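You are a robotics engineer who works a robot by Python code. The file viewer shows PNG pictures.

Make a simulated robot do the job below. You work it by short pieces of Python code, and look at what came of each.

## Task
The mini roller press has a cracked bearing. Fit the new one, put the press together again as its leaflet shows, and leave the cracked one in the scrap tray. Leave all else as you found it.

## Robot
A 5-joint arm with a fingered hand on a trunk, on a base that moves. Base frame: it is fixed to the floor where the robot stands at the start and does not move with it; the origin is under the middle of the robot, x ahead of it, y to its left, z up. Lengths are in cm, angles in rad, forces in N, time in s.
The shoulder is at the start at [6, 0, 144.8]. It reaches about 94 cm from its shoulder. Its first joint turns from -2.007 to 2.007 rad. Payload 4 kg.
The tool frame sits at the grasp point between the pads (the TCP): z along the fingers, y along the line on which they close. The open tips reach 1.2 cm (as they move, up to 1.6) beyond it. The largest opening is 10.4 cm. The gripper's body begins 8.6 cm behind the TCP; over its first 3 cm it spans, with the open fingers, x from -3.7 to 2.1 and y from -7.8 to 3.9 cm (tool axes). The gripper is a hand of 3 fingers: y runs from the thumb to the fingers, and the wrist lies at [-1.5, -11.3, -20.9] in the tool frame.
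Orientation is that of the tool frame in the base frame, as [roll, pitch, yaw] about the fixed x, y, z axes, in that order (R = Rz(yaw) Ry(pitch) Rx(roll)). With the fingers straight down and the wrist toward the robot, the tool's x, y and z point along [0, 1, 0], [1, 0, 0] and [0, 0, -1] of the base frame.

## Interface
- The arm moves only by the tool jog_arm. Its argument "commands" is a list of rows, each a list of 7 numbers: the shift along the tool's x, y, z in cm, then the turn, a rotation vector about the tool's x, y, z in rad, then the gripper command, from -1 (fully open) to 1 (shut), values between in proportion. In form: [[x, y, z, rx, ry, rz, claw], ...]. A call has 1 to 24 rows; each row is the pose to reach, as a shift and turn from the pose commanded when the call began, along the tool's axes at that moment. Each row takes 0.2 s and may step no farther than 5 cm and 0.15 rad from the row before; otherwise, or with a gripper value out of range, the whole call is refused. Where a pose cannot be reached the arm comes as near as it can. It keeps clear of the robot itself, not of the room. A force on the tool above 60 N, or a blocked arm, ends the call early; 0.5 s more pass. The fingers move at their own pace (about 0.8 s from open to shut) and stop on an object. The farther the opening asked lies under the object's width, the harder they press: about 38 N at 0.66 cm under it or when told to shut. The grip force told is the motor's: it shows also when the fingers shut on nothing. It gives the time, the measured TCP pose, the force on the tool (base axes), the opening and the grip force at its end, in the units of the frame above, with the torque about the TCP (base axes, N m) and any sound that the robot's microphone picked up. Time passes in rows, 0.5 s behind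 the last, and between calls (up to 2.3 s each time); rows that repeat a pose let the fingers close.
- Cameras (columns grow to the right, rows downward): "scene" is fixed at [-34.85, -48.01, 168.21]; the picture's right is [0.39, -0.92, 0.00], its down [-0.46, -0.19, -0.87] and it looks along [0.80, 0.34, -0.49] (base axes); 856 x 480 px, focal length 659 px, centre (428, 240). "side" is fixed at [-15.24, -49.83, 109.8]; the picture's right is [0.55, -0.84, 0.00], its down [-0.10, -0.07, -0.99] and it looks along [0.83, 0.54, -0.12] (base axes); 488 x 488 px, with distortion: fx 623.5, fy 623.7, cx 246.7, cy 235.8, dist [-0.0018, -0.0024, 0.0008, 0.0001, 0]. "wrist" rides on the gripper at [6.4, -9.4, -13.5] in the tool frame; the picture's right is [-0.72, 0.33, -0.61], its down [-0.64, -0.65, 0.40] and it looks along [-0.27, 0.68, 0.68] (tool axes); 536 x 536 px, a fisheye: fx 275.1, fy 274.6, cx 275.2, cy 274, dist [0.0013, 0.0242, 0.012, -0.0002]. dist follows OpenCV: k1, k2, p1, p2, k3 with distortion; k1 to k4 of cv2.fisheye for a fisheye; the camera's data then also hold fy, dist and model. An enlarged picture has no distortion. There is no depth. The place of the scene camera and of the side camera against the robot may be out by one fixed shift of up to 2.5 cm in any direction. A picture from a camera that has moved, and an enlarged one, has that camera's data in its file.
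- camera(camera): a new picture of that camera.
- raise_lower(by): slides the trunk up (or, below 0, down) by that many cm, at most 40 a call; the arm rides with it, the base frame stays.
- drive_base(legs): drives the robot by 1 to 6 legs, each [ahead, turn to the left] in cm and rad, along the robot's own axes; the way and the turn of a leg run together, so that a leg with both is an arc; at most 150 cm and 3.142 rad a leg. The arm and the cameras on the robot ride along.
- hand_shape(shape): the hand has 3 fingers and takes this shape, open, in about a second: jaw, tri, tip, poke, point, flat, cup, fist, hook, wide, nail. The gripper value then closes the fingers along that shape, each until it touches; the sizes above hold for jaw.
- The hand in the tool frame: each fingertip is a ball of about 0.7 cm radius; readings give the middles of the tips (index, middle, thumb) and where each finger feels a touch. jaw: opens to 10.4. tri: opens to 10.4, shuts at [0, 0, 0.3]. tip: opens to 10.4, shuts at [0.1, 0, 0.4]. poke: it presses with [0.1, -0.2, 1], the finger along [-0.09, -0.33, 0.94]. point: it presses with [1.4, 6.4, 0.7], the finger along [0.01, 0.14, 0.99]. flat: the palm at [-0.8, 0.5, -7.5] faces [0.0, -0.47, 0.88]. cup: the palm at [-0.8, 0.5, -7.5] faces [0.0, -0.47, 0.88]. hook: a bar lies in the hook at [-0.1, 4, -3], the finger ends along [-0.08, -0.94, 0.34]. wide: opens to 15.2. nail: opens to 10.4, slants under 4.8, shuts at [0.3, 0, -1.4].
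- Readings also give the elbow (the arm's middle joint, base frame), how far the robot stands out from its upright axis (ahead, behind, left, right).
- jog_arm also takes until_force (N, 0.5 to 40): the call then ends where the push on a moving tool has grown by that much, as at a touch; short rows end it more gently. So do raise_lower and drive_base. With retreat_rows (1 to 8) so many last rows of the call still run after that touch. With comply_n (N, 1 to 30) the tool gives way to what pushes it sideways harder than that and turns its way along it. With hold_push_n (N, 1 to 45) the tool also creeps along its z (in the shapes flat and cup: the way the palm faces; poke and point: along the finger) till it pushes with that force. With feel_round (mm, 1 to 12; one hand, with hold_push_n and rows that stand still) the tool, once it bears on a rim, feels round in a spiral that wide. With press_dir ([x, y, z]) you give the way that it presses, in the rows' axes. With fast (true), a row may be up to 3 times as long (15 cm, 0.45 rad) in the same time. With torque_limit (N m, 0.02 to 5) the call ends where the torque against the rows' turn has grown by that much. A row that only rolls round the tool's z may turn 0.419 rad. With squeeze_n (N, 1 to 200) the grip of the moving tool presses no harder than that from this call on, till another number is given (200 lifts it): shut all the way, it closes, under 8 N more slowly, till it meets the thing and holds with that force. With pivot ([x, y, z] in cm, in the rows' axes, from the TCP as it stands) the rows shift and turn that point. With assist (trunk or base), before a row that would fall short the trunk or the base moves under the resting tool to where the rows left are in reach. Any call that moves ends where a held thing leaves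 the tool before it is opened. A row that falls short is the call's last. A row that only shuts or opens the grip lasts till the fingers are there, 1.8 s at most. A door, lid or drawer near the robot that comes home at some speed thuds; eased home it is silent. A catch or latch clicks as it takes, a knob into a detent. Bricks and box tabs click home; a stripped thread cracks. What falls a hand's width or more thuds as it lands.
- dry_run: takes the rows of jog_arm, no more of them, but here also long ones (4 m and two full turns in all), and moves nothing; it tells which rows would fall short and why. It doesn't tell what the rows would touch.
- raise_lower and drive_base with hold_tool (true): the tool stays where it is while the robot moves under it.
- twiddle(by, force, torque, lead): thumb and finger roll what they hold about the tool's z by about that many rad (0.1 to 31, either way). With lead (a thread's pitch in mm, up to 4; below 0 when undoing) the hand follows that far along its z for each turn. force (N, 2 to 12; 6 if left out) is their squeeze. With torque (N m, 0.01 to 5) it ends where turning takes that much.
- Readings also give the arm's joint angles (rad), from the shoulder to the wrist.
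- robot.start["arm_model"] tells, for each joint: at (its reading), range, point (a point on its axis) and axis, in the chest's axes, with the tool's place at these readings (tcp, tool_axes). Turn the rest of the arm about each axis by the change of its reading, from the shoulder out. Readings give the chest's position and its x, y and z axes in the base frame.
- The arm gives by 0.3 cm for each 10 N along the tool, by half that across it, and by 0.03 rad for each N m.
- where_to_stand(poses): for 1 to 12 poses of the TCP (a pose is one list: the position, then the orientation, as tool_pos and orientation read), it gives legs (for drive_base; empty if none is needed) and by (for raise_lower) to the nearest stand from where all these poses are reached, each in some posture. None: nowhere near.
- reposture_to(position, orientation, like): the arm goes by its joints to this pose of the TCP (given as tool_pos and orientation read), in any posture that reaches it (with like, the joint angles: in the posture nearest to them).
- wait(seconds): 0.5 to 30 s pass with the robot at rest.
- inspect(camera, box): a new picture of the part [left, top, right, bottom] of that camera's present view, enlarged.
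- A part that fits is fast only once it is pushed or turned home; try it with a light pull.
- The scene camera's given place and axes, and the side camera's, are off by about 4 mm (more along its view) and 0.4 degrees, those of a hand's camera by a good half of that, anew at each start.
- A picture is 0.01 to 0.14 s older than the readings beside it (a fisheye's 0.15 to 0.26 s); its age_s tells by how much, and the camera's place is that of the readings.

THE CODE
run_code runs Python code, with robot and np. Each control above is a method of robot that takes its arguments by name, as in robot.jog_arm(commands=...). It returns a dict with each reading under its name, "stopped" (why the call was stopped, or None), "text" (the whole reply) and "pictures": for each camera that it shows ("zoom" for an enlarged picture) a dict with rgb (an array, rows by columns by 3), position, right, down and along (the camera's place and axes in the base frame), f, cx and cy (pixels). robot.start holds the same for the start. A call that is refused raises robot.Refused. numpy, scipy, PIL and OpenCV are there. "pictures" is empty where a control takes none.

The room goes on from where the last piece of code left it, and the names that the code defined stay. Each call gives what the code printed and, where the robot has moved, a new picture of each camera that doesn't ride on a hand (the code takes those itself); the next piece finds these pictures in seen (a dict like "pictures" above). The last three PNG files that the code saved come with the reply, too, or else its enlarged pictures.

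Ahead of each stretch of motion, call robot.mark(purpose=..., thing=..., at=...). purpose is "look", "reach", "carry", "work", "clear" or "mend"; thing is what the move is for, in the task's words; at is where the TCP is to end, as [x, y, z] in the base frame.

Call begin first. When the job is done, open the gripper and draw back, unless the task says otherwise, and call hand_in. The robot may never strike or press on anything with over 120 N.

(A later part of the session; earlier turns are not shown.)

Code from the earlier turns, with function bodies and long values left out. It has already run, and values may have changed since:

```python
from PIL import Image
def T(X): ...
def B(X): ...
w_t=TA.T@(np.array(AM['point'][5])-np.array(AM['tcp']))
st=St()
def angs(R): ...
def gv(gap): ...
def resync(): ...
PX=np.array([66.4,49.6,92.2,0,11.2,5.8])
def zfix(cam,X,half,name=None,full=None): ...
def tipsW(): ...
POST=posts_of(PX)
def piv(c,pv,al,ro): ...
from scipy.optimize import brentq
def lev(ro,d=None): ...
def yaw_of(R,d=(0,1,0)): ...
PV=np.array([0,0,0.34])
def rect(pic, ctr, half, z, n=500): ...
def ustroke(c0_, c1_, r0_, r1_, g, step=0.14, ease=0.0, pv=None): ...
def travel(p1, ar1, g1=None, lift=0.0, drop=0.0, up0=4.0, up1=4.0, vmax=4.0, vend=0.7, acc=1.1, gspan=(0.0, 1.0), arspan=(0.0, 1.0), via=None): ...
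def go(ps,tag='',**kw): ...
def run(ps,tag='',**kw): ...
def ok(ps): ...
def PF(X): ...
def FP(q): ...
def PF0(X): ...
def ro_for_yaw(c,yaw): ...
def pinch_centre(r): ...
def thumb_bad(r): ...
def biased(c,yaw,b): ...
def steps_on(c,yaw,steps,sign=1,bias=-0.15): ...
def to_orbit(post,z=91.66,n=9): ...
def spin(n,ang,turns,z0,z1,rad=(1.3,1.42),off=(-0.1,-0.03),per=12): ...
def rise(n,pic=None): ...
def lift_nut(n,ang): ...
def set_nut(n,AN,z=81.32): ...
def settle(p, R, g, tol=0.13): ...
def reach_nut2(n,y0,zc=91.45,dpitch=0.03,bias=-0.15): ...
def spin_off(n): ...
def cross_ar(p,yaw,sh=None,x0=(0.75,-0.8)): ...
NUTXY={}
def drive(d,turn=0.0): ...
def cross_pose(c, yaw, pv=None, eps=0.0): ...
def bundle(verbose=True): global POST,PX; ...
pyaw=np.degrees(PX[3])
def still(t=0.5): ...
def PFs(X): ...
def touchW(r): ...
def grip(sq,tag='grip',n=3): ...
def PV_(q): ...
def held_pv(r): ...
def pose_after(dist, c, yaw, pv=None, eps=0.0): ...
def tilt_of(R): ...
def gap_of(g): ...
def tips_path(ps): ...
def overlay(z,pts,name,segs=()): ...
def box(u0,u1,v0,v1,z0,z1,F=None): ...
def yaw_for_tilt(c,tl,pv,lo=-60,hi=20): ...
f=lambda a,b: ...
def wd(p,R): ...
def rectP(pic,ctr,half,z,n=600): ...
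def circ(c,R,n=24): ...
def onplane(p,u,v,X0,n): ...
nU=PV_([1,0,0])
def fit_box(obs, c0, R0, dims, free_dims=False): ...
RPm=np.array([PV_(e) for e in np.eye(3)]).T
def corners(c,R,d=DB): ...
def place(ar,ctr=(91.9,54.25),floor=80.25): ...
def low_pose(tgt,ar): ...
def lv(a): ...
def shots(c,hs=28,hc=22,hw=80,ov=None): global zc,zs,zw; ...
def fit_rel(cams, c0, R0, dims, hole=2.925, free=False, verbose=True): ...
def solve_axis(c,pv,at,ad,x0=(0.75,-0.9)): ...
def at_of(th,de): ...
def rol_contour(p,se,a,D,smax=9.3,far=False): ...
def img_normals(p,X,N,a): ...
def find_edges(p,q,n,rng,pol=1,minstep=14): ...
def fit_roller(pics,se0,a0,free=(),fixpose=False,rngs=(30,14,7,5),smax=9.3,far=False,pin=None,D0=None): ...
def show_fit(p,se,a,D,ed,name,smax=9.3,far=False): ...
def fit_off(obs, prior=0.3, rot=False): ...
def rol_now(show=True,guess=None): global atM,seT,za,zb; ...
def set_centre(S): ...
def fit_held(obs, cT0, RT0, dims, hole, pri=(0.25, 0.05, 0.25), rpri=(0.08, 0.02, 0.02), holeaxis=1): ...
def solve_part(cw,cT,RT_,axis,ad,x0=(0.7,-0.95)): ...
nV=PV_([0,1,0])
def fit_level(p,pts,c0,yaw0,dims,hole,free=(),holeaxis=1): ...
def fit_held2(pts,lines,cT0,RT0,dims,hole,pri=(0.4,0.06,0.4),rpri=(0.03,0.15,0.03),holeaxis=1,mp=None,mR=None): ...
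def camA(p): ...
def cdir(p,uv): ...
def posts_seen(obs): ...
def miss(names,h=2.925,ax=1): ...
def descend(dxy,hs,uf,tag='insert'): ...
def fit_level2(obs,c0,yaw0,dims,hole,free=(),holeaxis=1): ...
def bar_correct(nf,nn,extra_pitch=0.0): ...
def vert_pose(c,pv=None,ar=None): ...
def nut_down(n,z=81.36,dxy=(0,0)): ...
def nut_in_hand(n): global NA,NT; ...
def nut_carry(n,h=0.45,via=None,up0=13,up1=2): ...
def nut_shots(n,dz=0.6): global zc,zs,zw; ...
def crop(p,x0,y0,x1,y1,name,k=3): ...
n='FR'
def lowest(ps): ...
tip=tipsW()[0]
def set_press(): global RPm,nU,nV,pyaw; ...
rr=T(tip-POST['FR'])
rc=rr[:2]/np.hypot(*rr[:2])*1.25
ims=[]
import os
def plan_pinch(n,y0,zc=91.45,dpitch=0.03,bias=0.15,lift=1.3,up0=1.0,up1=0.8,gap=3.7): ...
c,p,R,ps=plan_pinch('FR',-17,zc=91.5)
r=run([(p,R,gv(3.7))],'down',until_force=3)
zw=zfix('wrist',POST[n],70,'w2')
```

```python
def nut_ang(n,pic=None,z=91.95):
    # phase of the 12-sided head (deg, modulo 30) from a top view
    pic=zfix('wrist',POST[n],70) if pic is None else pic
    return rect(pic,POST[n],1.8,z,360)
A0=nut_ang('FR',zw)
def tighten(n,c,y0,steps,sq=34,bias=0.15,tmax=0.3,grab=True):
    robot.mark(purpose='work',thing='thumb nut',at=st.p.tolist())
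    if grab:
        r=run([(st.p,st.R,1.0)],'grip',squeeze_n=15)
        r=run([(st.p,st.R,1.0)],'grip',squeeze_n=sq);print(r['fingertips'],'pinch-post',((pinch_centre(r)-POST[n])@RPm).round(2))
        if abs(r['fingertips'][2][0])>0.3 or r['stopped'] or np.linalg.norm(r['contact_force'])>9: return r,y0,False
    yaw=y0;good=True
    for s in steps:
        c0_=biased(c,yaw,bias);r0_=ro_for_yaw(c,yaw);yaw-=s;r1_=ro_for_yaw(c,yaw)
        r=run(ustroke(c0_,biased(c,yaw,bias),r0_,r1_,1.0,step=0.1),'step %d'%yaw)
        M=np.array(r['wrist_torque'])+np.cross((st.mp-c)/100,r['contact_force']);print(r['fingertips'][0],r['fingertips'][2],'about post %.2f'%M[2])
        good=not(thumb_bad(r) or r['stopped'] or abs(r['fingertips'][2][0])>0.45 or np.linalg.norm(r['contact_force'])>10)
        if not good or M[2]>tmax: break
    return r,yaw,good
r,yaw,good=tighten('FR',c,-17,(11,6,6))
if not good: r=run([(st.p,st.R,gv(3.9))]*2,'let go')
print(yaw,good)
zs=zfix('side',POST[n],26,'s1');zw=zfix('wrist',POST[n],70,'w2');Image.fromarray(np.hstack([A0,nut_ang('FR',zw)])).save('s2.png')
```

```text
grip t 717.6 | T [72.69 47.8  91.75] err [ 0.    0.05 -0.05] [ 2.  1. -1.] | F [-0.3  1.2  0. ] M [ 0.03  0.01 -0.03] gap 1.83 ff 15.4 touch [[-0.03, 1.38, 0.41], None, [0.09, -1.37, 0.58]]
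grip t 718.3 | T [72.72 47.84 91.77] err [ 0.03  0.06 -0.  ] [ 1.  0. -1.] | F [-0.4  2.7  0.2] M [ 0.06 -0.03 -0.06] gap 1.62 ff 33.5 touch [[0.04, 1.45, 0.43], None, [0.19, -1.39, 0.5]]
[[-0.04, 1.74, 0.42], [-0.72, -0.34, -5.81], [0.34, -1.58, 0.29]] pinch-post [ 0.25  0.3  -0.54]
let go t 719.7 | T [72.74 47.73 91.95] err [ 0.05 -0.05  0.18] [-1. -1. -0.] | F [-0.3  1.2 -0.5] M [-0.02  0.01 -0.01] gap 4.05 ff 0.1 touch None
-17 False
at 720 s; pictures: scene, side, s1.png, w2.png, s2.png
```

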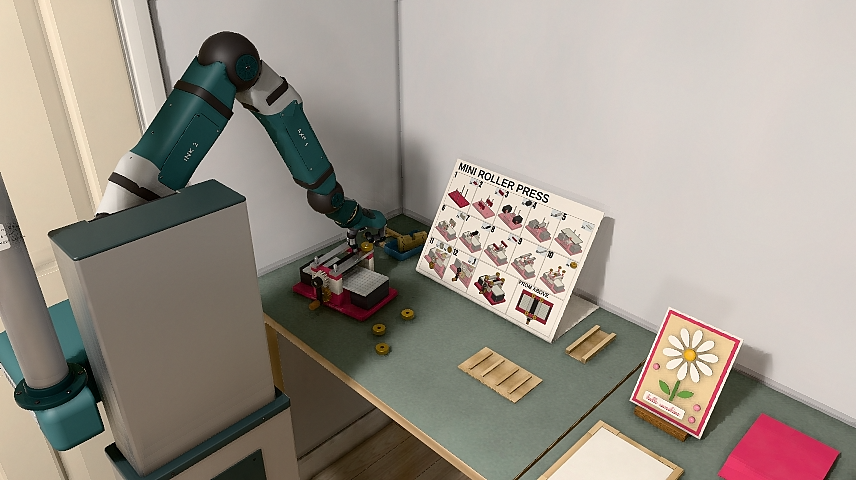

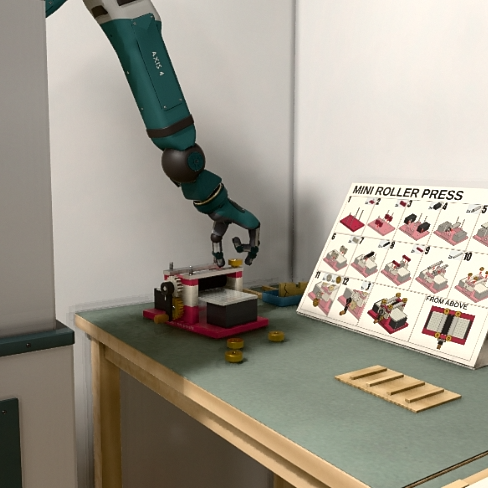

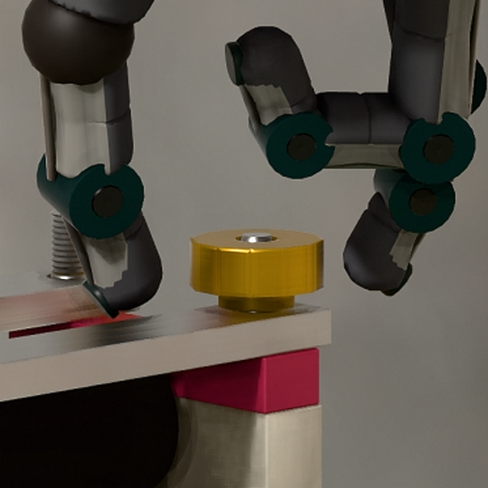

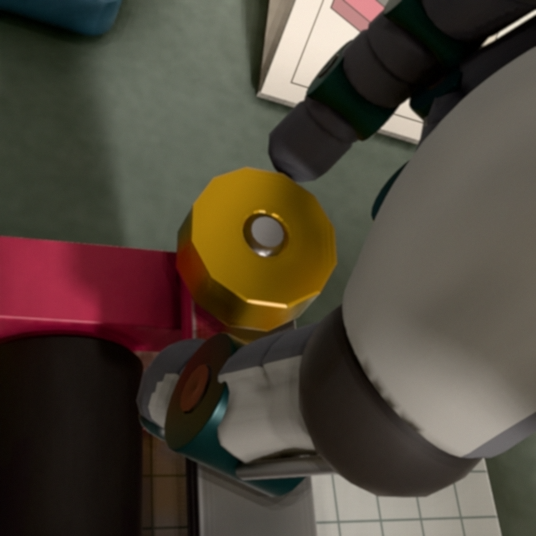

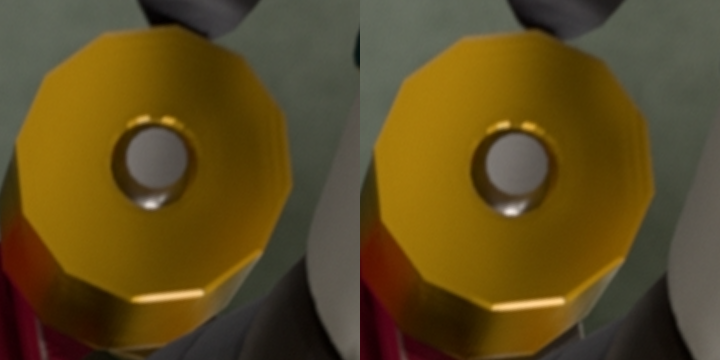

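```python
def tighten(n,c,y0,steps,sq=34,bias=-0.03,tmax=0.3,grab=True):
    robot.mark(purpose='work',thing='thumb nut',at=st.p.tolist())
    if grab:
        r=run([(st.p,st.R,1.0)],'grip',squeeze_n=15)
        r=run([(st.p,st.R,1.0)],'grip',squeeze_n=sq);print(r['fingertips'],'pinch-post',((pinch_centre(r)-POST[n])@RPm).round(2))
        if not -0.3<r['fingertips'][2][0]<0.48 or r['stopped'] or np.linalg.norm(r['contact_force'])>9: return r,y0,False
    yaw=y0;good=True
    for s in steps:
        c0_=biased(c,yaw,bias);r0_=ro_for_yaw(c,yaw);yaw-=s;r1_=ro_for_yaw(c,yaw)
        r=run(ustroke(c0_,biased(c,yaw,bias),r0_,r1_,1.0,step=0.1),'step %d'%yaw)
        M=np.array(r['wrist_torque'])+np.cross((st.mp-c)/100,r['contact_force']);print(r['fingertips'][0],r['fingertips'][2],'about post %.2f'%M[2])
        good=not(thumb_bad(r) or r['stopped'] or abs(r['fingertips'][2][0])>0.45 or np.linalg.norm(r['contact_force'])>10)
        if not good or M[2]>tmax: break
    return r,yaw,good
c=np.r_[POST['FR'][:2],91.45];ro=ro_for_yaw(c,-17);p,R=piv(biased(c,-17,-0.03),PV,lev(ro)+0.02,ro)
robot.mark(purpose='reach',thing='thumb nut',at=p.tolist())
r=run([(p,R,gv(3.3))],'centre');print(((pinch_centre(r)-POST['FR'])@RPm).round(2))
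r,yaw,good=tighten('FR',c,-17,(11,6,6))
if not good: r=run([(st.p,st.R,gv(3.9))]*2,'let go')
print(yaw,good)
zs=zfix('side',POST[n],26,'s1');zw=zfix('wrist',POST[n],70,'w2');Image.fromarray(np.hstack([A0,nut_ang('FR',zw)])).save('s2.png')
```

```text
centre t 720.4 | T [72.61 47.56 91.78] err [-0.02 -0.03  0.01] [0. 2. 5.] | F [1.6 2.2 0.4] M [ 0.04 -0.    0.02] gap 3.09 ff 0.1 touch [[-0.05, 1.4, 0.23], None, [0.22, -1.19, 0.16]]
[-0.    0.06 -0.4 ]
grip t 721.5 | T [72.66 47.48 91.89] err [ 0.04 -0.1   0.12] [0. 2. 4.] | F [0.7 0.3 2.2] M [ 0.    0.   -0.03] gap 2.6 ff 10.6 touch [[0.02, 1.41, 0.28], None, [-0.01, -1.28, 0.41]]
grip t 722.3 | T [72.63 47.46 91.87] err [-0.01 -0.07  0.07] [0. 1. 2.] | F [1.  0.3 1.8] M [-0.01 -0.03 -0.04] gap 2.15 ff 31.6 touch [[0.07, 1.37, 0.3], None, [0.08, -1.2, 0.15]]
[[0.15, 1.83, 0.36], [-0.96, -0.27, -5.76], [0.13, -1.6, 0.15]] pinch-post [ 0.11 -0.11 -0.34]
step -28 t 723.3 | T [72.47 47.77 91.91] err [-0.1   0.22  0.17] [-0.  8.  3.] | F [-0.5 -0.5  4.1] M [0.   0.22 0.19] gap 2.13 ff 33.9 touch [[0.04, 1.53, 0.39], None, [-0.41, -1.3, 0.46]]
[0.15, 1.87, 0.43] [-0.33, -1.5, 0.07] about post 0.19
let go t 725.1 | T [72.48 47.78 91.89] err [-0.08  0.19  0.14] [-0.  8.  3.] | F [-0.  -1.3  0.2] M [-0.01  0.05  0.  ] gap 3.99 ff 0.0 touch None
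-28 False
at 725 s; pictures: scene, side, s1.png, w2.png, s2.png
```

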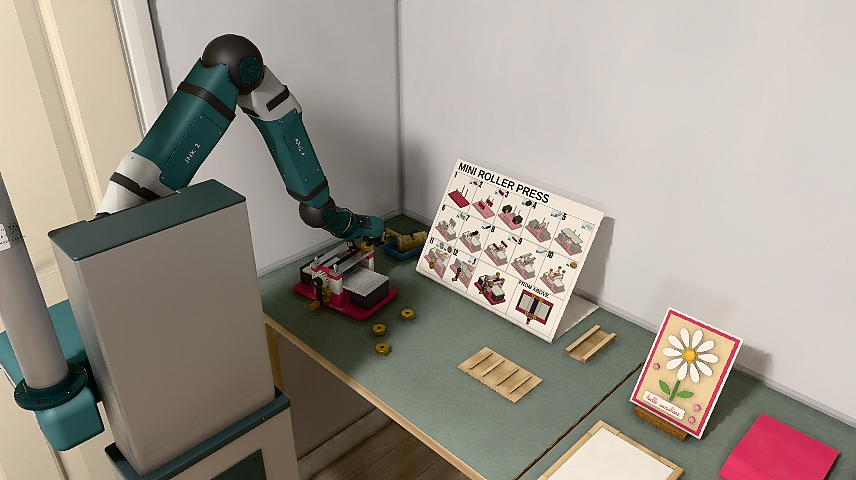

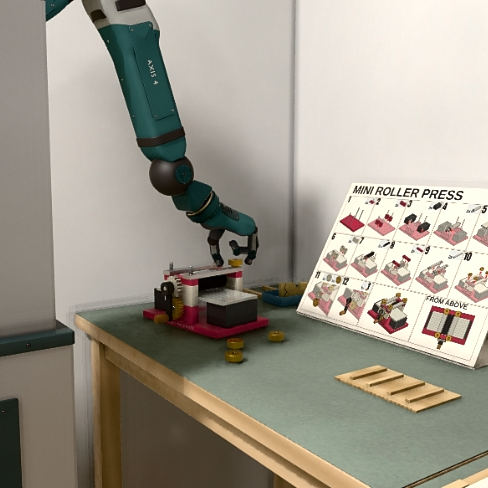

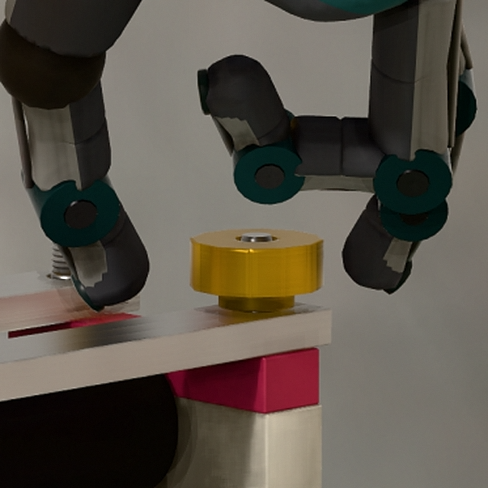

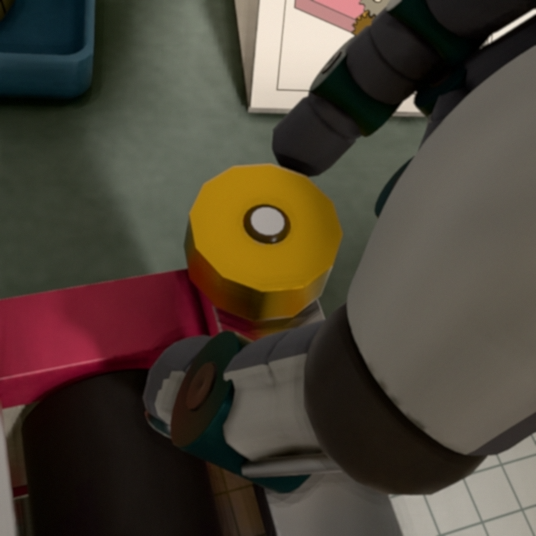

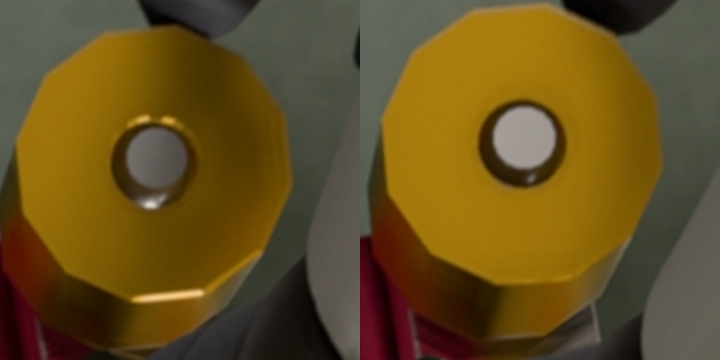

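```python
def thumb_bad(r):
    t=r['fingertips'][2];return abs(t[0])>0.65 or t[2]<-0.05 or t[1]>-1.3
c=np.r_[POST['FR'][:2],91.42];ro=ro_for_yaw(c,-25);p,R=piv(biased(c,-25,0.06),PV,lev(ro)+0.02,ro)
robot.mark(purpose='reach',thing='thumb nut',at=p.tolist())
resync();r=run([(p,R,gv(3.5))],'centre');print(((pinch_centre(r)-POST['FR'])@RPm).round(2))
r,yaw,good=tighten('FR',c,-25,(10,6),bias=0.06,tmax=0.28)
if not good: r=run([(st.p,st.R,gv(3.9))]*2,'let go')
print(yaw,good)
zs=zfix('side',POST[n],26,'s1');zw=zfix('wrist',POST[n],70,'w2');Image.fromarray(np.hstack([A0,nut_ang('FR',zw)])).save('s2.png')
```

```text
centre t 726.3 | T [72.59 47.5  91.41] err [-0.04 -0.14 -0.32] [ 8. -8. -5.] | F [0.2 0.2 0.3] M [0.03 0.04 0.  ] gap 3.47 ff 0.0 touch [None, None, [-0.57, -2.4, 0.8]]
[-0.11 -0.06 -0.91]
grip t 727.4 | T [72.59 47.56 91.67] err [-0.02 -0.01  0.1 ] [ 4. -4. -2.] | F [-0.   0.3  1.6] M [0.03 0.09 0.02] gap 2.04 ff 9.0 touch [[-0.07, 1.46, 0.42], None, [-0.09, -1.59, 0.9]]
grip t 728.1 | T [72.63 47.6  91.65] err [0.03 0.03 0.03] [ 3.  2. -1.] | F [ 0.3 -0.   1.9] M [0.04 0.05 0.01] gap 1.79 ff 20.6 touch [[-0.02, 1.4, 0.38], None, [0.12, -1.25, 0.5]]
[[-0.01, 1.84, 0.43], [-0.77, -0.34, -5.25], [0.11, -1.76, 0.3]] pinch-post [ 0.09  0.03 -0.67]
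step -35 t 729.2 | T [72.5  47.87 91.49] err [-0.08  0.27 -0.19] [-8.  4.  7.] | F [-0.8 -2.6  2.9] M [0.07 0.16 0.2 ] gap 1.63 ff 33.9 touch [[0.0, 1.54, 0.47], None, [-0.18, -1.1, 0.32]]
[-0.07, 1.82, 0.48] [-0.09, -1.52, 0.24] about post 0.21
step -41 t 730.3 | T [72.47 47.84 91.45] err [-0.07  0.27 -0.19] [-11.   4.   6.] | F [-1.4 -0.5 -0.3] M [-0.01  0.08  0.22] gap 1.56 ff 34.4 touch [[-0.05, 1.62, 0.41], None, [0.0, -1.1, 0.23]]
[-0.07, 1.82, 0.48] [-0.09, -1.52, 0.24] about post 0.22
-41 True
at 730 s; pictures: scene, side, s1.png, w2.png, s2.png
```

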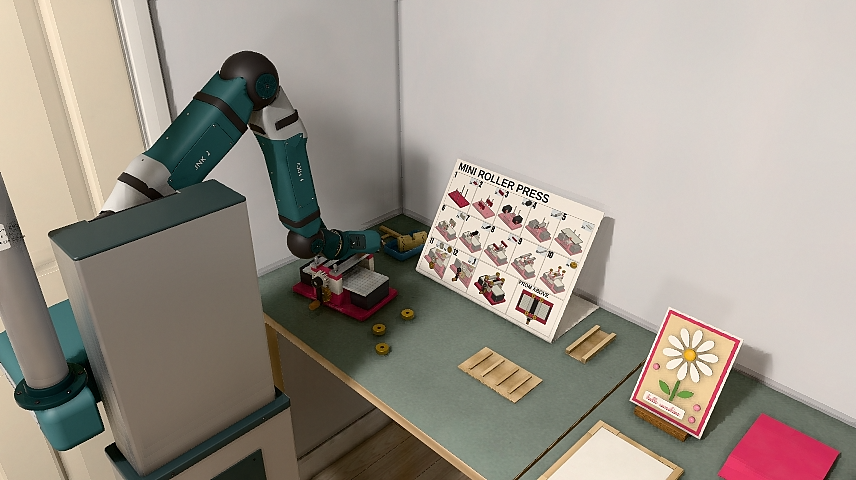

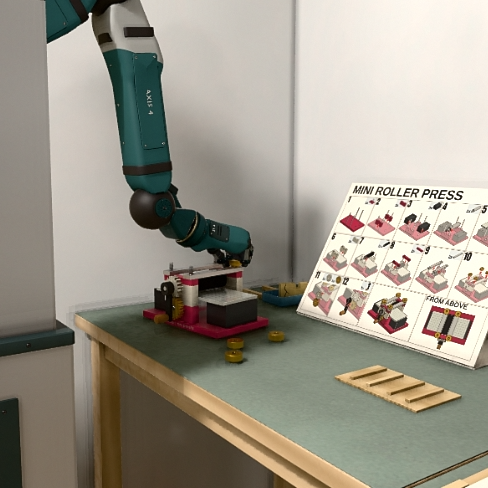

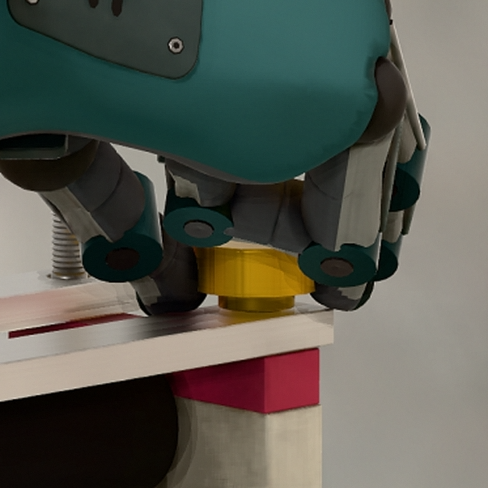

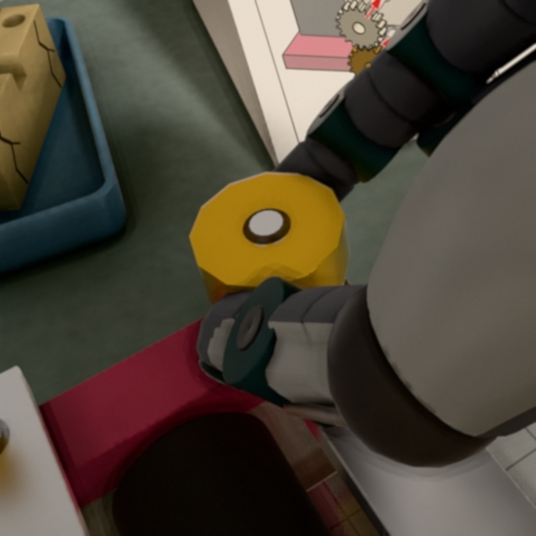

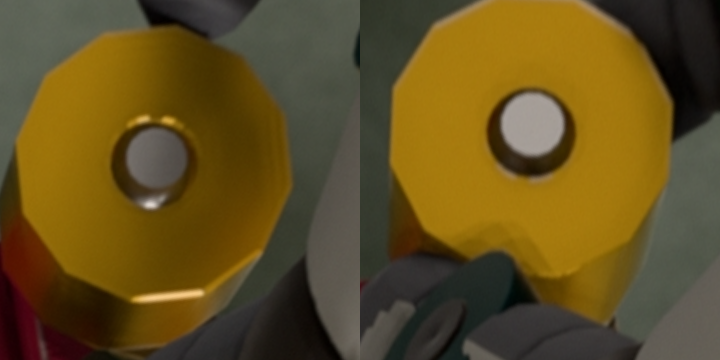

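```python
def regrip(n,c,y_from,y_to,bias=0.06,gap=3.4):
    robot.mark(purpose='work',thing='thumb nut',at=st.p.tolist())
    ps=[(st.p,st.R,gv(gap))]+ustroke(biased(c,y_from,bias)+[0,0,0.1],biased(c,y_to,bias),ro_for_yaw(c,y_from),ro_for_yaw(c,y_to),gv(gap),step=0.14)
    r=run(ps,'back');print(((pinch_centre(r)-POST[n])@RPm).round(2));return r
A1=nut_ang('FR',zw)
c=np.r_[POST['FR'][:2],91.5];r=regrip('FR',c,-41,-25)
r,yaw,good=tighten('FR',c,-25,(10,6),bias=0.06,tmax=0.3)
if not good: r=run([(st.p,st.R,gv(3.9))]*2,'let go')
print(yaw,good)
zw=zfix('wrist',POST[n],70,'w2');Image.fromarray(np.hstack([A1,nut_ang('FR',zw)])).save('s2.png')
```

```text
back t 732.4 | T [72.67 47.45 91.81] err [ 0.05 -0.19  0.01] [-6. -6.  0.] | F [ 0.3  0.  -0.6] M [-0.04 -0.01  0.02] gap 3.52 ff 0.1 touch None
[ 0.01 -0.12 -0.52]
grip t 733.9 | T [72.75 47.5  91.72] err [ 0.1  -0.05 -0.09] [-3. -1.  0.] | F [ 0.7  0.4 -0. ] M [ 0.02  0.03 -0.02] gap 1.94 ff 15.1 touch [[-0.02, 1.24, 0.36], None, [-0.13, -1.52, 0.53]]
grip t 734.6 | T [72.7  47.52 91.69] err [ 0.   -0.   -0.07] [-0.  0. -1.] | F [1.6 1.2 0.1] M [ 0.08 -0.03 -0.11] gap 1.64 ff 33.9 touch [[0.11, 1.18, 0.43], None, [0.05, -1.45, 0.53]]
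[[0.14, 1.61, 0.43], [-0.89, -0.21, -5.71], [0.24, -1.78, 0.27]] pinch-post [ 0.12  0.11 -0.56]
step -35 t 735.7 | T [72.52 47.71 91.73] err [-0.06  0.12 -0.03] [-5.  2.  1.] | F [2.  0.8 0.3] M [0.04 0.15 0.07] gap 1.47 ff 25.1 touch [[0.18, 1.39, 0.43], None, [-0.24, -1.24, 0.2]]
[0.08, 1.66, 0.51] [-0.18, -1.59, 0.2] about post 0.07
step -41 t 736.8 | T [72.56 47.64 91.8 ] err [0.02 0.07 0.08] [-7.  0.  2.] | F [ 1.7 -3.1  1.3] M [-0.07  0.08  0.2 ] gap 1.65 ff 31.8 touch [[0.02, 1.45, 0.39], None, [-0.2, -1.17, 0.3]]
[0.0, 1.77, 0.51] [-0.35, -1.54, 0.24] about post 0.20
-41 True
at 737 s; pictures: scene, side, w2.png, s2.png
```

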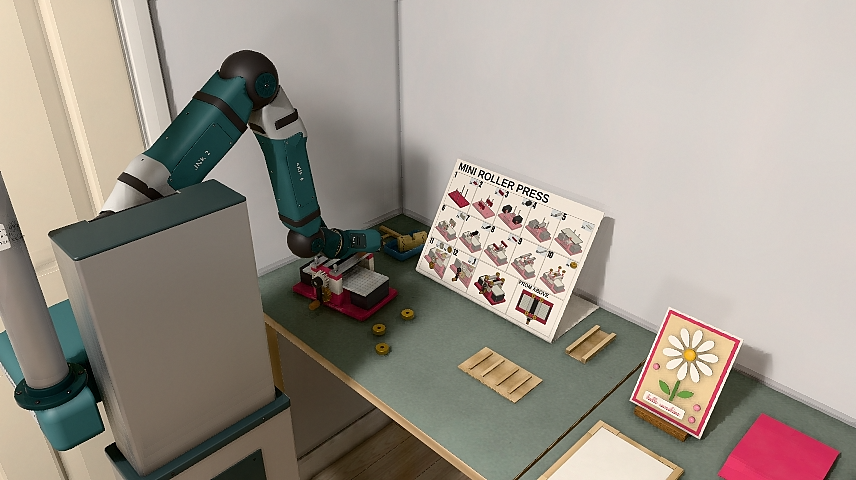

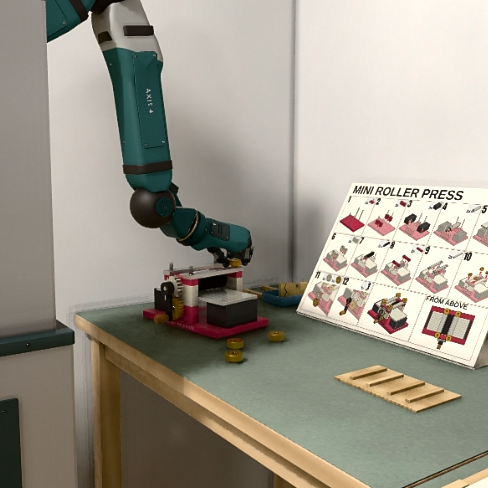

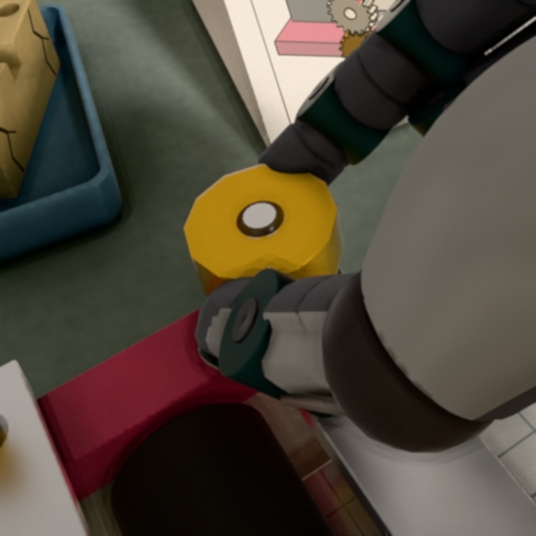

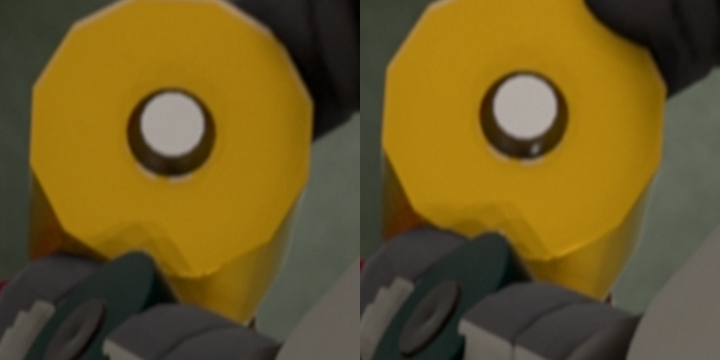

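```python
def ro_for_yaw(c,yaw): return brentq(lambda x:yaw_of(piv(c,PV,lev(x),x)[1])-yaw,-1.36,1.36)
for x in (1.1,1.2,1.3,1.36):
    p_,R_=piv(c,PV,lev(x),x);print(x,round(lev(x),2),round(yaw_of(R_),1),'wrist',PF(p_+R_@w_t).round(1),[PF(p_+R_@np.array(q)).round(1).tolist() for q in([-1.9,3.5,-2.5],[-1.9,0.5,-3],[-3.7,0,-8.6],[-3.7,-7.8,-11.6])])
ps=ustroke(biased(c,-41,.06),biased(c,-47,.06),ro_for_yaw(c,-41),ro_for_yaw(c,-47),1.0,step=0.1);print(len(ps),ok(ps),st.r['joint angles'])
print([(j['range']) for j in robot.start['arm_model']['joints']] if 'joints' in robot.start['arm_model'] else robot.start['arm_model'])
```

```text
1.1 0.49 -41.6 wrist [-15.5  -4.8 103.1] [[5.1, -7.8, 91.9], [3.0, -5.7, 92.1], [-1.7, -8.7, 94.1], [-8.4, -4.0, 95.7]]
1.2 0.41 -44.4 wrist [-16.6  -4.7 100.9] [[4.9, -7.8, 91.4], [2.8, -5.6, 91.6], [-2.1, -8.5, 92.9], [-8.8, -3.7, 94.3]]
1.3 0.31 -46.5 wrist [-17.5  -4.6  98.3] [[4.8, -7.7, 91.0], [2.7, -5.5, 91.1], [-2.4, -8.3, 91.6], [-9.1, -3.3, 92.7]]
1.36 0.24 -47.5 wrist [-17.9  -4.5  96.6] [[4.8, -7.7, 90.7], [2.7, -5.4, 90.8], [-2.5, -8.2, 90.8], [-9.1, -3.1, 91.6]]
4 True [1.497, 0.82, 0.0, 2.189, 0.0, -0.927, 1.07]
{'at': [-1.23988, 1.76261, 0.0, 2.23158, 0.0, -1.99666, 0.0569], 'range': [[-1.95477, 1.95477], [-0.31416, 2.70526], [0.0, 0.0], [0.03491, 2.56563], [0.0, 0.0], [-2.00713, 2.00713], [-3.00197, 3.00197]], 'point': [[6.0, -0.03, -9.99], [6.0, -0.03, 0.01], [9.25, 9.42, -1.93], [16.59, 30.81, -10.13], [14.61, 25.05, -20.41], [8.72, 7.88, -36.28], [10.79, 13.91, -39.18]], 'axis': [[0.0, 0.0002, -1.0], [-0.9458, 0.3249, 0.0001], [0.0, 0.0, 0.0], [-0.9458, 0.3249, 0.0001], [0.0, 0.0, 0.0], [-0.9458, 0.3249, 0.0001], [0.2957, 0.861, -0.4138]], 'slides': [False, False, False, False, False, False, False], 'tcp': [13.6, 27.36, -49.15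], 'tool_axes': [[-0.9366, 0.3466, 0.0518], [0.3282, 0.8154, 0.4768], [0.123, 0.4636, -0.8775]]}
at 737 s; pictures: scene, side
```

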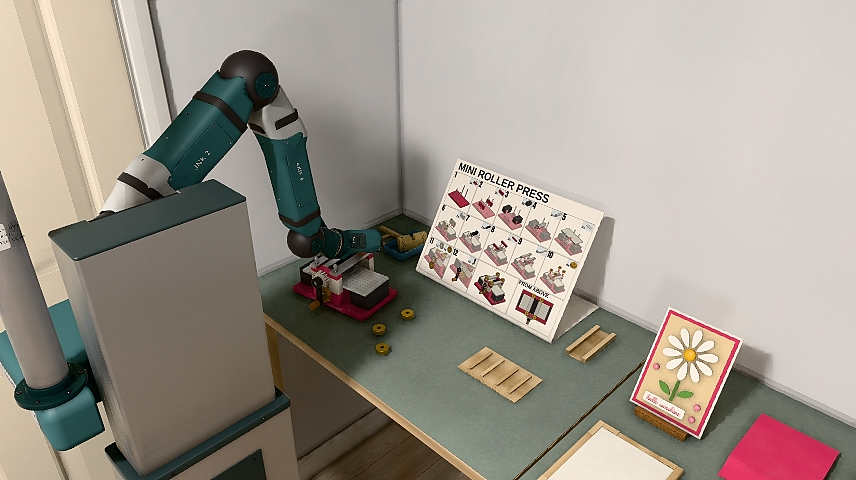

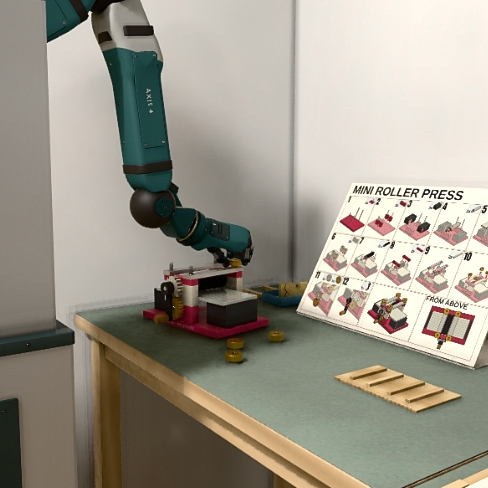

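```python
r,yaw,good=tighten('FR',c,-41,(3.5,),bias=0.06,grab=False);r=still()
print('M',(np.array(r['wrist_torque'])+np.cross((st.mp-c)/100,r['mean force'])).round(2),r['fingertips'],r['finger_force'])
zw=zfix('wrist',POST[n],70,'w2');Image.fromarray(np.hstack([A1,nut_ang('FR',zw)])).save('s2.png')
```

```text
step -44 t 737.9 | T [72.49 47.65 91.78] err [-0.02  0.09  0.11] [-8. -2.  4.] | F [ 0.6 -2.5  0. ] M [-0.02  0.13  0.29] gap 1.55 ff 34.0 touch [[-0.02, 1.49, 0.4], None, [-0.18, -1.1, 0.26]]
[0.0, 1.77, 0.51] [-0.35, -1.54, 0.24] about post 0.30
M [-0.01  0.06  0.27] [[0.0, 1.77, 0.51], [-0.9, -0.21, -5.84], [-0.27, -1.64, 0.23]] 34.0
at 738 s; pictures: scene, side, w2.png, s2.png
```

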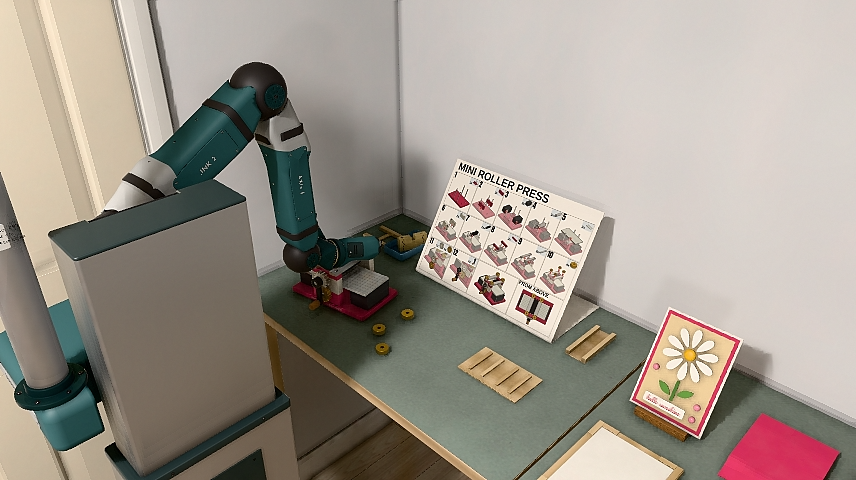

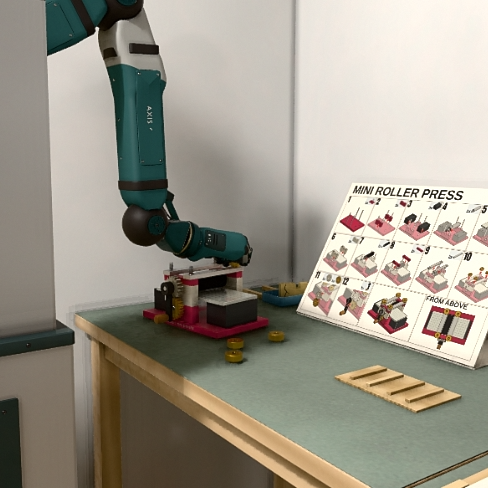

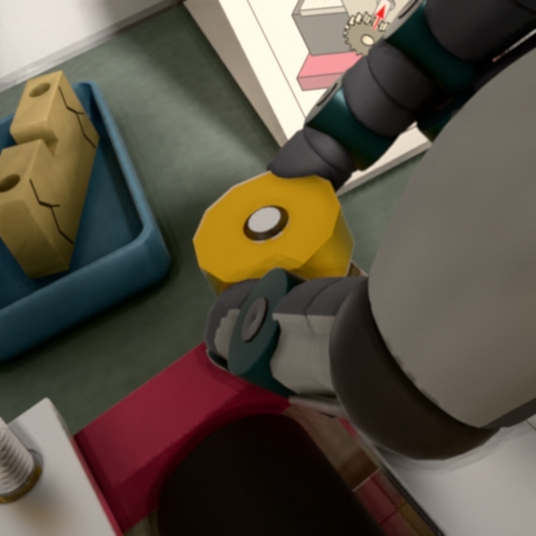

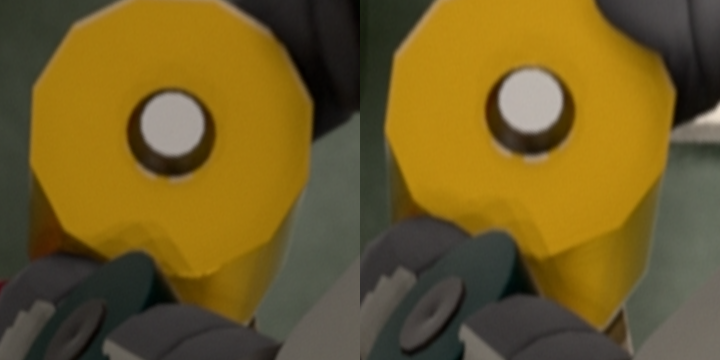

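```python
def nut_reach(n,lift=1.6,up0=5,up1=11,arspan=(0.0,0.75),show=True):
    p,R=nut_down(n,81.33)
    ps=travel(p+[0,0,0.35],(0.875,0),gv(3.9),lift=lift,drop=1.8,up0=up0,up1=up1,arspan=arspan,vmax=3.8)
    if show: print(len(ps),tips_path(ps))
    assert ok(ps);return p,R,ps
robot.mark(purpose='clear',thing='thumb nut',at=(st.p+[0,0,1.6]).tolist())
r=run([(st.p,st.R,gv(3.9))],'let go',squeeze_n=9);resync()
p,R,ps=nut_reach('FL')
```

```text
let go t 739.6 | T [72.49 47.34 91.74] err [-0.01 -0.24  0.05] [-7. -4. -0.] | F [-0.1 -0.8 -0.2] M [-0.04  0.04 -0.01] gap 3.78 ff 0.1 touch None
17 [[[7.2, -5.3, 92.3], [4.1, -0.9, 92.1]], [[7.2, -5.3, 93.2], [4.1, -0.9, 93.0]], [[7.0, -5.9, 94.7], [3.9, -1.5, 94.5]], [[6.5, -7.8, 95.5], [3.2, -3.6, 95.0]], [[6.1, -9.3, 95.5], [2.7, -5.2, 94.8]], [[5.8, -10.5, 95.3], [2.1, -6.6, 94.5]], [[5.5, -11.5, 95.0], [1.6, -7.9, 94.1]], [[5.3, -12.5, 94.5], [1.1, -9.2, 93.6]], [[5.1, -13.4, 93.9], [0.7, -10.5, 93.0]], [[4.9, -14.3, 93.1], [0.2, -11.8, 92.3]], [[4.6, -15.3, 92.0], [-0.3, -13.2, 91.4]], [[4.2, -16.8, 90.0], [-0.9, -15.1, 89.7]], [[3.7, -18.4, 87.0], [-1.4, -16.7, 86.7]], [[3.5, -19.0, 84.5], [-1.5, -17.2, 84.2]], [[3.5, -19.0, 83.0], [-1.6, -17.2, 82.7]], [[3.5, -19.0, 82.2], [-1.6, -17.2, 81.9]], [[3.5, -19.0, 81.5], [-1.6, -17.2, 81.3]]]
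at 740 s; pictures: scene, side
```

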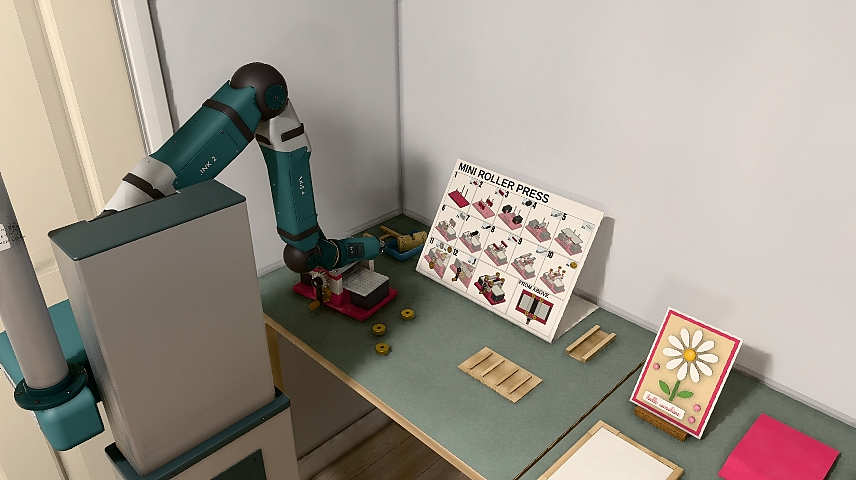

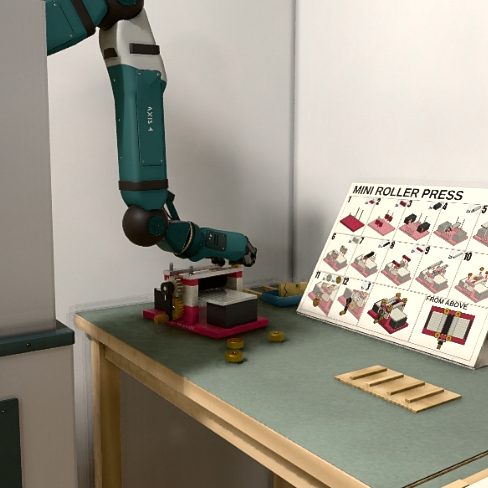

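```python
n='FL'
robot.mark(purpose='reach',thing='thumb nut',at=p.tolist())
r=go(ps,'reach');print('mid-nut',T(pinch_centre(r)-NUTXY[n]).round(2))
c=NUTXY[n];zs=zfix('side',c,26,'s1');zc=zfix('scene',c,22,'s2');overlay(zs,[c],'s1');overlay(zc,[c],'s2')
```

```text
reach t 744.1 | T [70.55 31.89 81.87] err [-0.08 -0.06  0.11] [1. 7. 1.] | F [-0.5 -0.1  0. ] M [0.01 0.04 0.02] gap 3.81 ff 0.1 touch None
mid-nut [-0.12 -0.02  0.35]
at 744 s; pictures: scene, side, s1.png, s2.png
```

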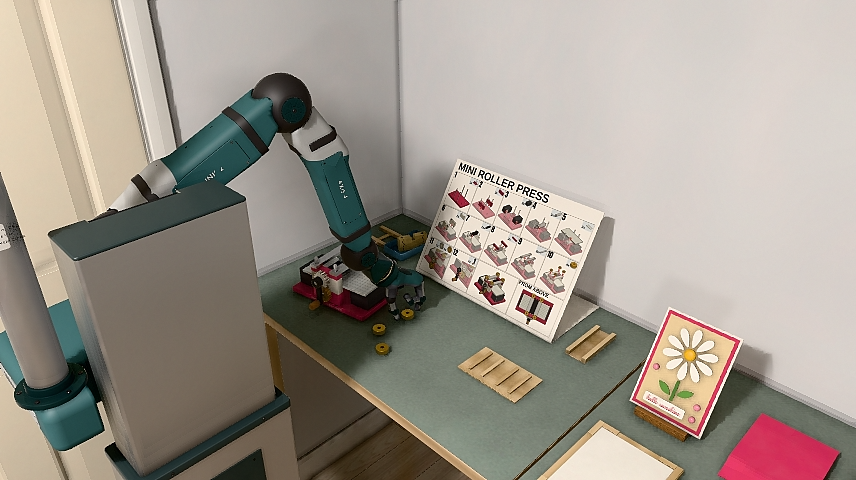

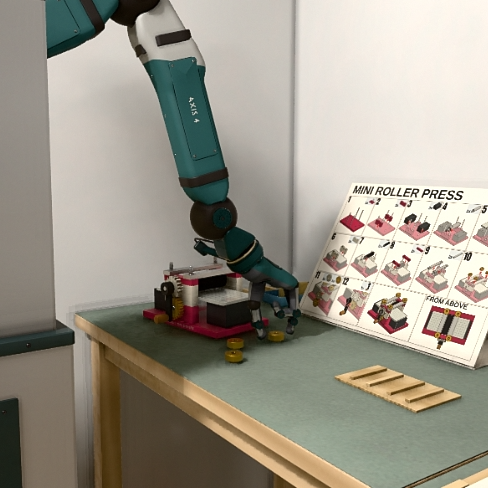

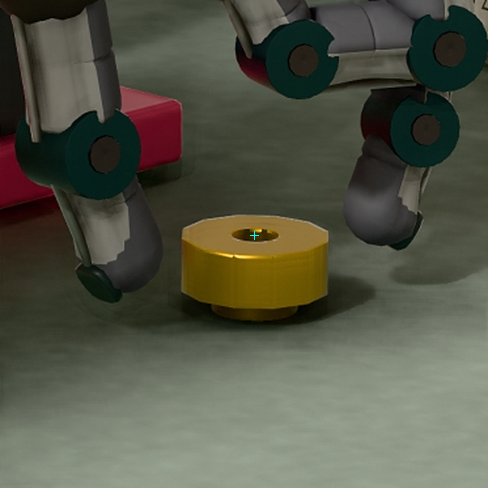

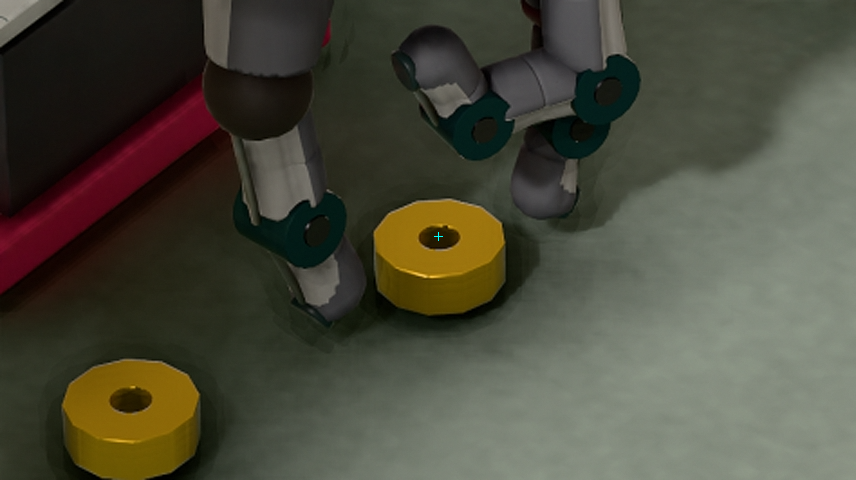

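```python
def nut_grab(n,p,R):
    st.p=st.p+0.5*(st.mp-st.p)
    r=run([(p+B([0.03,0,0]),R,gv(3.3))],'down',until_force=3,squeeze_n=9)
    r=grip(9);print(r['fingertips'],'pinch-nut',T(pinch_centre(r)-NUTXY[n]).round(2))
    nut_in_hand(n);return r
r=nut_grab(n,p,R)
zs=zfix('side',c,26,'s1');zc=zfix('scene',c,22,'s2')
p,R,ps=nut_carry(n,h=0.35,up0=15,up1=2.5);print(len(ps),[PF(a+b@NT-[0,0,1.42]).round(1).tolist() for a,b,_ in ps],ok(ps))
```

```text
down t 744.8 | T [70.55 31.98 81.43] err [-0.1   0.03  0.02] [ 0. -4. -1.] | F [-0.6  0.9  0.2] M [-0.    0.03  0.  ] gap 3.41 ff 0.0 touch None
grip t 746.1 | T [70.55 31.98 81.42] err [-0.05  0.01  0.  ] [ 2.  1. -1.] | F [-0.1  0.2  0.1] M [-0.02 -0.02  0.01] gap 2.36 ff 4.0 touch [[-0.06, 1.5, 0.38], None, [-0.16, -1.27, 0.34]]
   ff 4.4 [[-0.11, 1.36, 0.44], None, [-0.2, -1.28, 0.31]]
   ff 3.7 [[-0.09, 1.46, 0.36], None, [-0.25, -1.36, 0.45]]
   ff 3.9 [[-0.04, 1.4, 0.36], None, [-0.22, -1.33, 0.33]]
[[0.04, 1.89, 0.34], [-0.78, -0.49, -5.53], [-0.03, -1.9, 0.27]] pinch-nut [-0.09  0.04 -0.09]
nut top in tool [-0.01  0.04  0.25] [ 0.    0.05 -1.  ]
12 [[1.0, -18.1, 80.4], [1.0, -18.1, 81.7], [1.0, -17.8, 84.0], [1.3, -16.6, 87.1], [1.8, -14.5, 89.9], [2.4, -11.6, 91.9], [3.1, -8.3, 93.3], [3.9, -4.9, 94.1], [4.7, -1.4, 94.3], [5.3, 1.4, 94.0], [5.6, 2.9, 93.2], [5.6, 2.9, 92.4]] True
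at 748 s; pictures: scene, side, s1.png, s2.png
```

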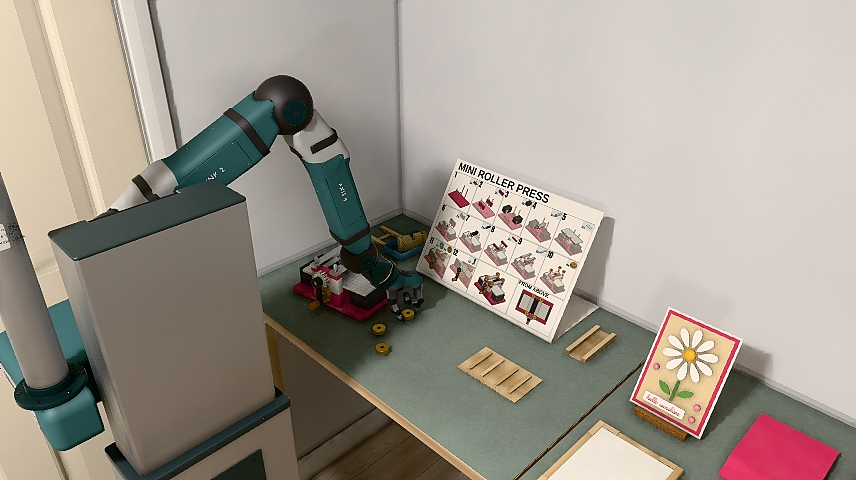

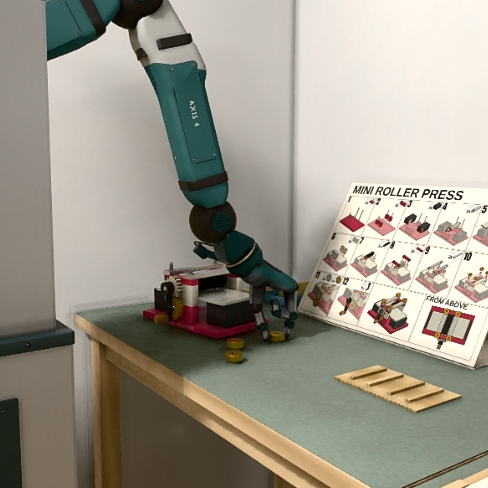

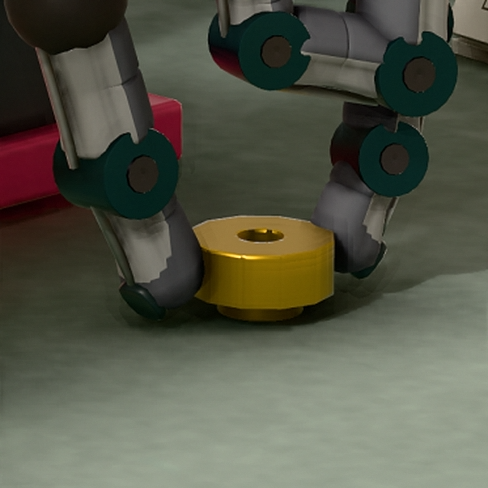

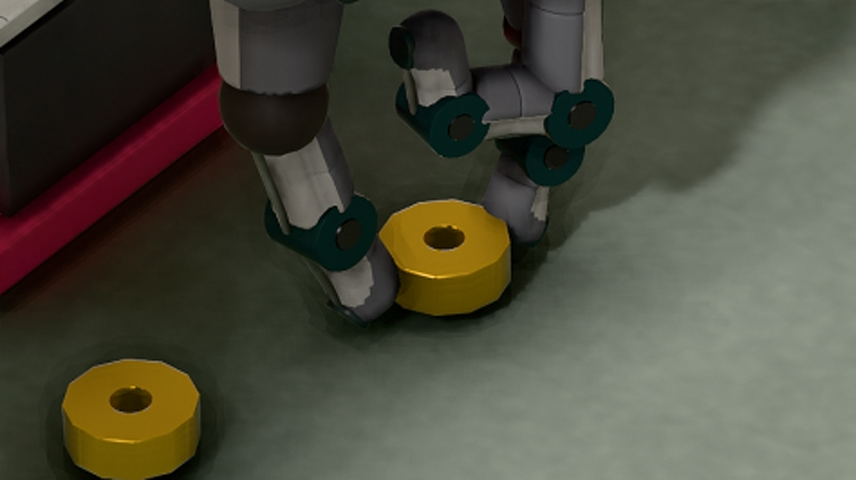

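```python
NT=NT+np.array([-0.08,0.05,0]);p,R,ps=nut_carry(n,h=0.35,up0=15,up1=2.5)
robot.mark(purpose='carry',thing='thumb nut',at=p.tolist())
r=go(ps,'carry');r=still();print(r['fingertips'],r.get('touch'),r['finger_force'])
nut_shots(n,0.5)
crop(zs,140,90,360,390,'s1');crop(zc,340,100,540,360,'s2')
```

```text
carry t 750.5 | T [71.75 53.57 93.93] err [ 0.18  0.02 -0.1 ] [ 1.  1. -1.] | F [-1.3  0.3 -1. ] M [-0.02  0.    0.02] gap 2.34 ff 3.6 touch [[-0.15, 1.51, 0.25], None, [-0.26, -1.29, 0.38]]
[[0.04, 1.89, 0.34], [-0.78, -0.49, -5.53], [-0.03, -1.9, 0.27]] [[-0.24, 1.49, 0.3], None, [-0.19, -1.27, 0.42]] 4.0
nut top - post (press axes) [0.16 0.01 1.67]
at 751 s; pictures: scene, side, w2.png, s1.png, s2.png
```

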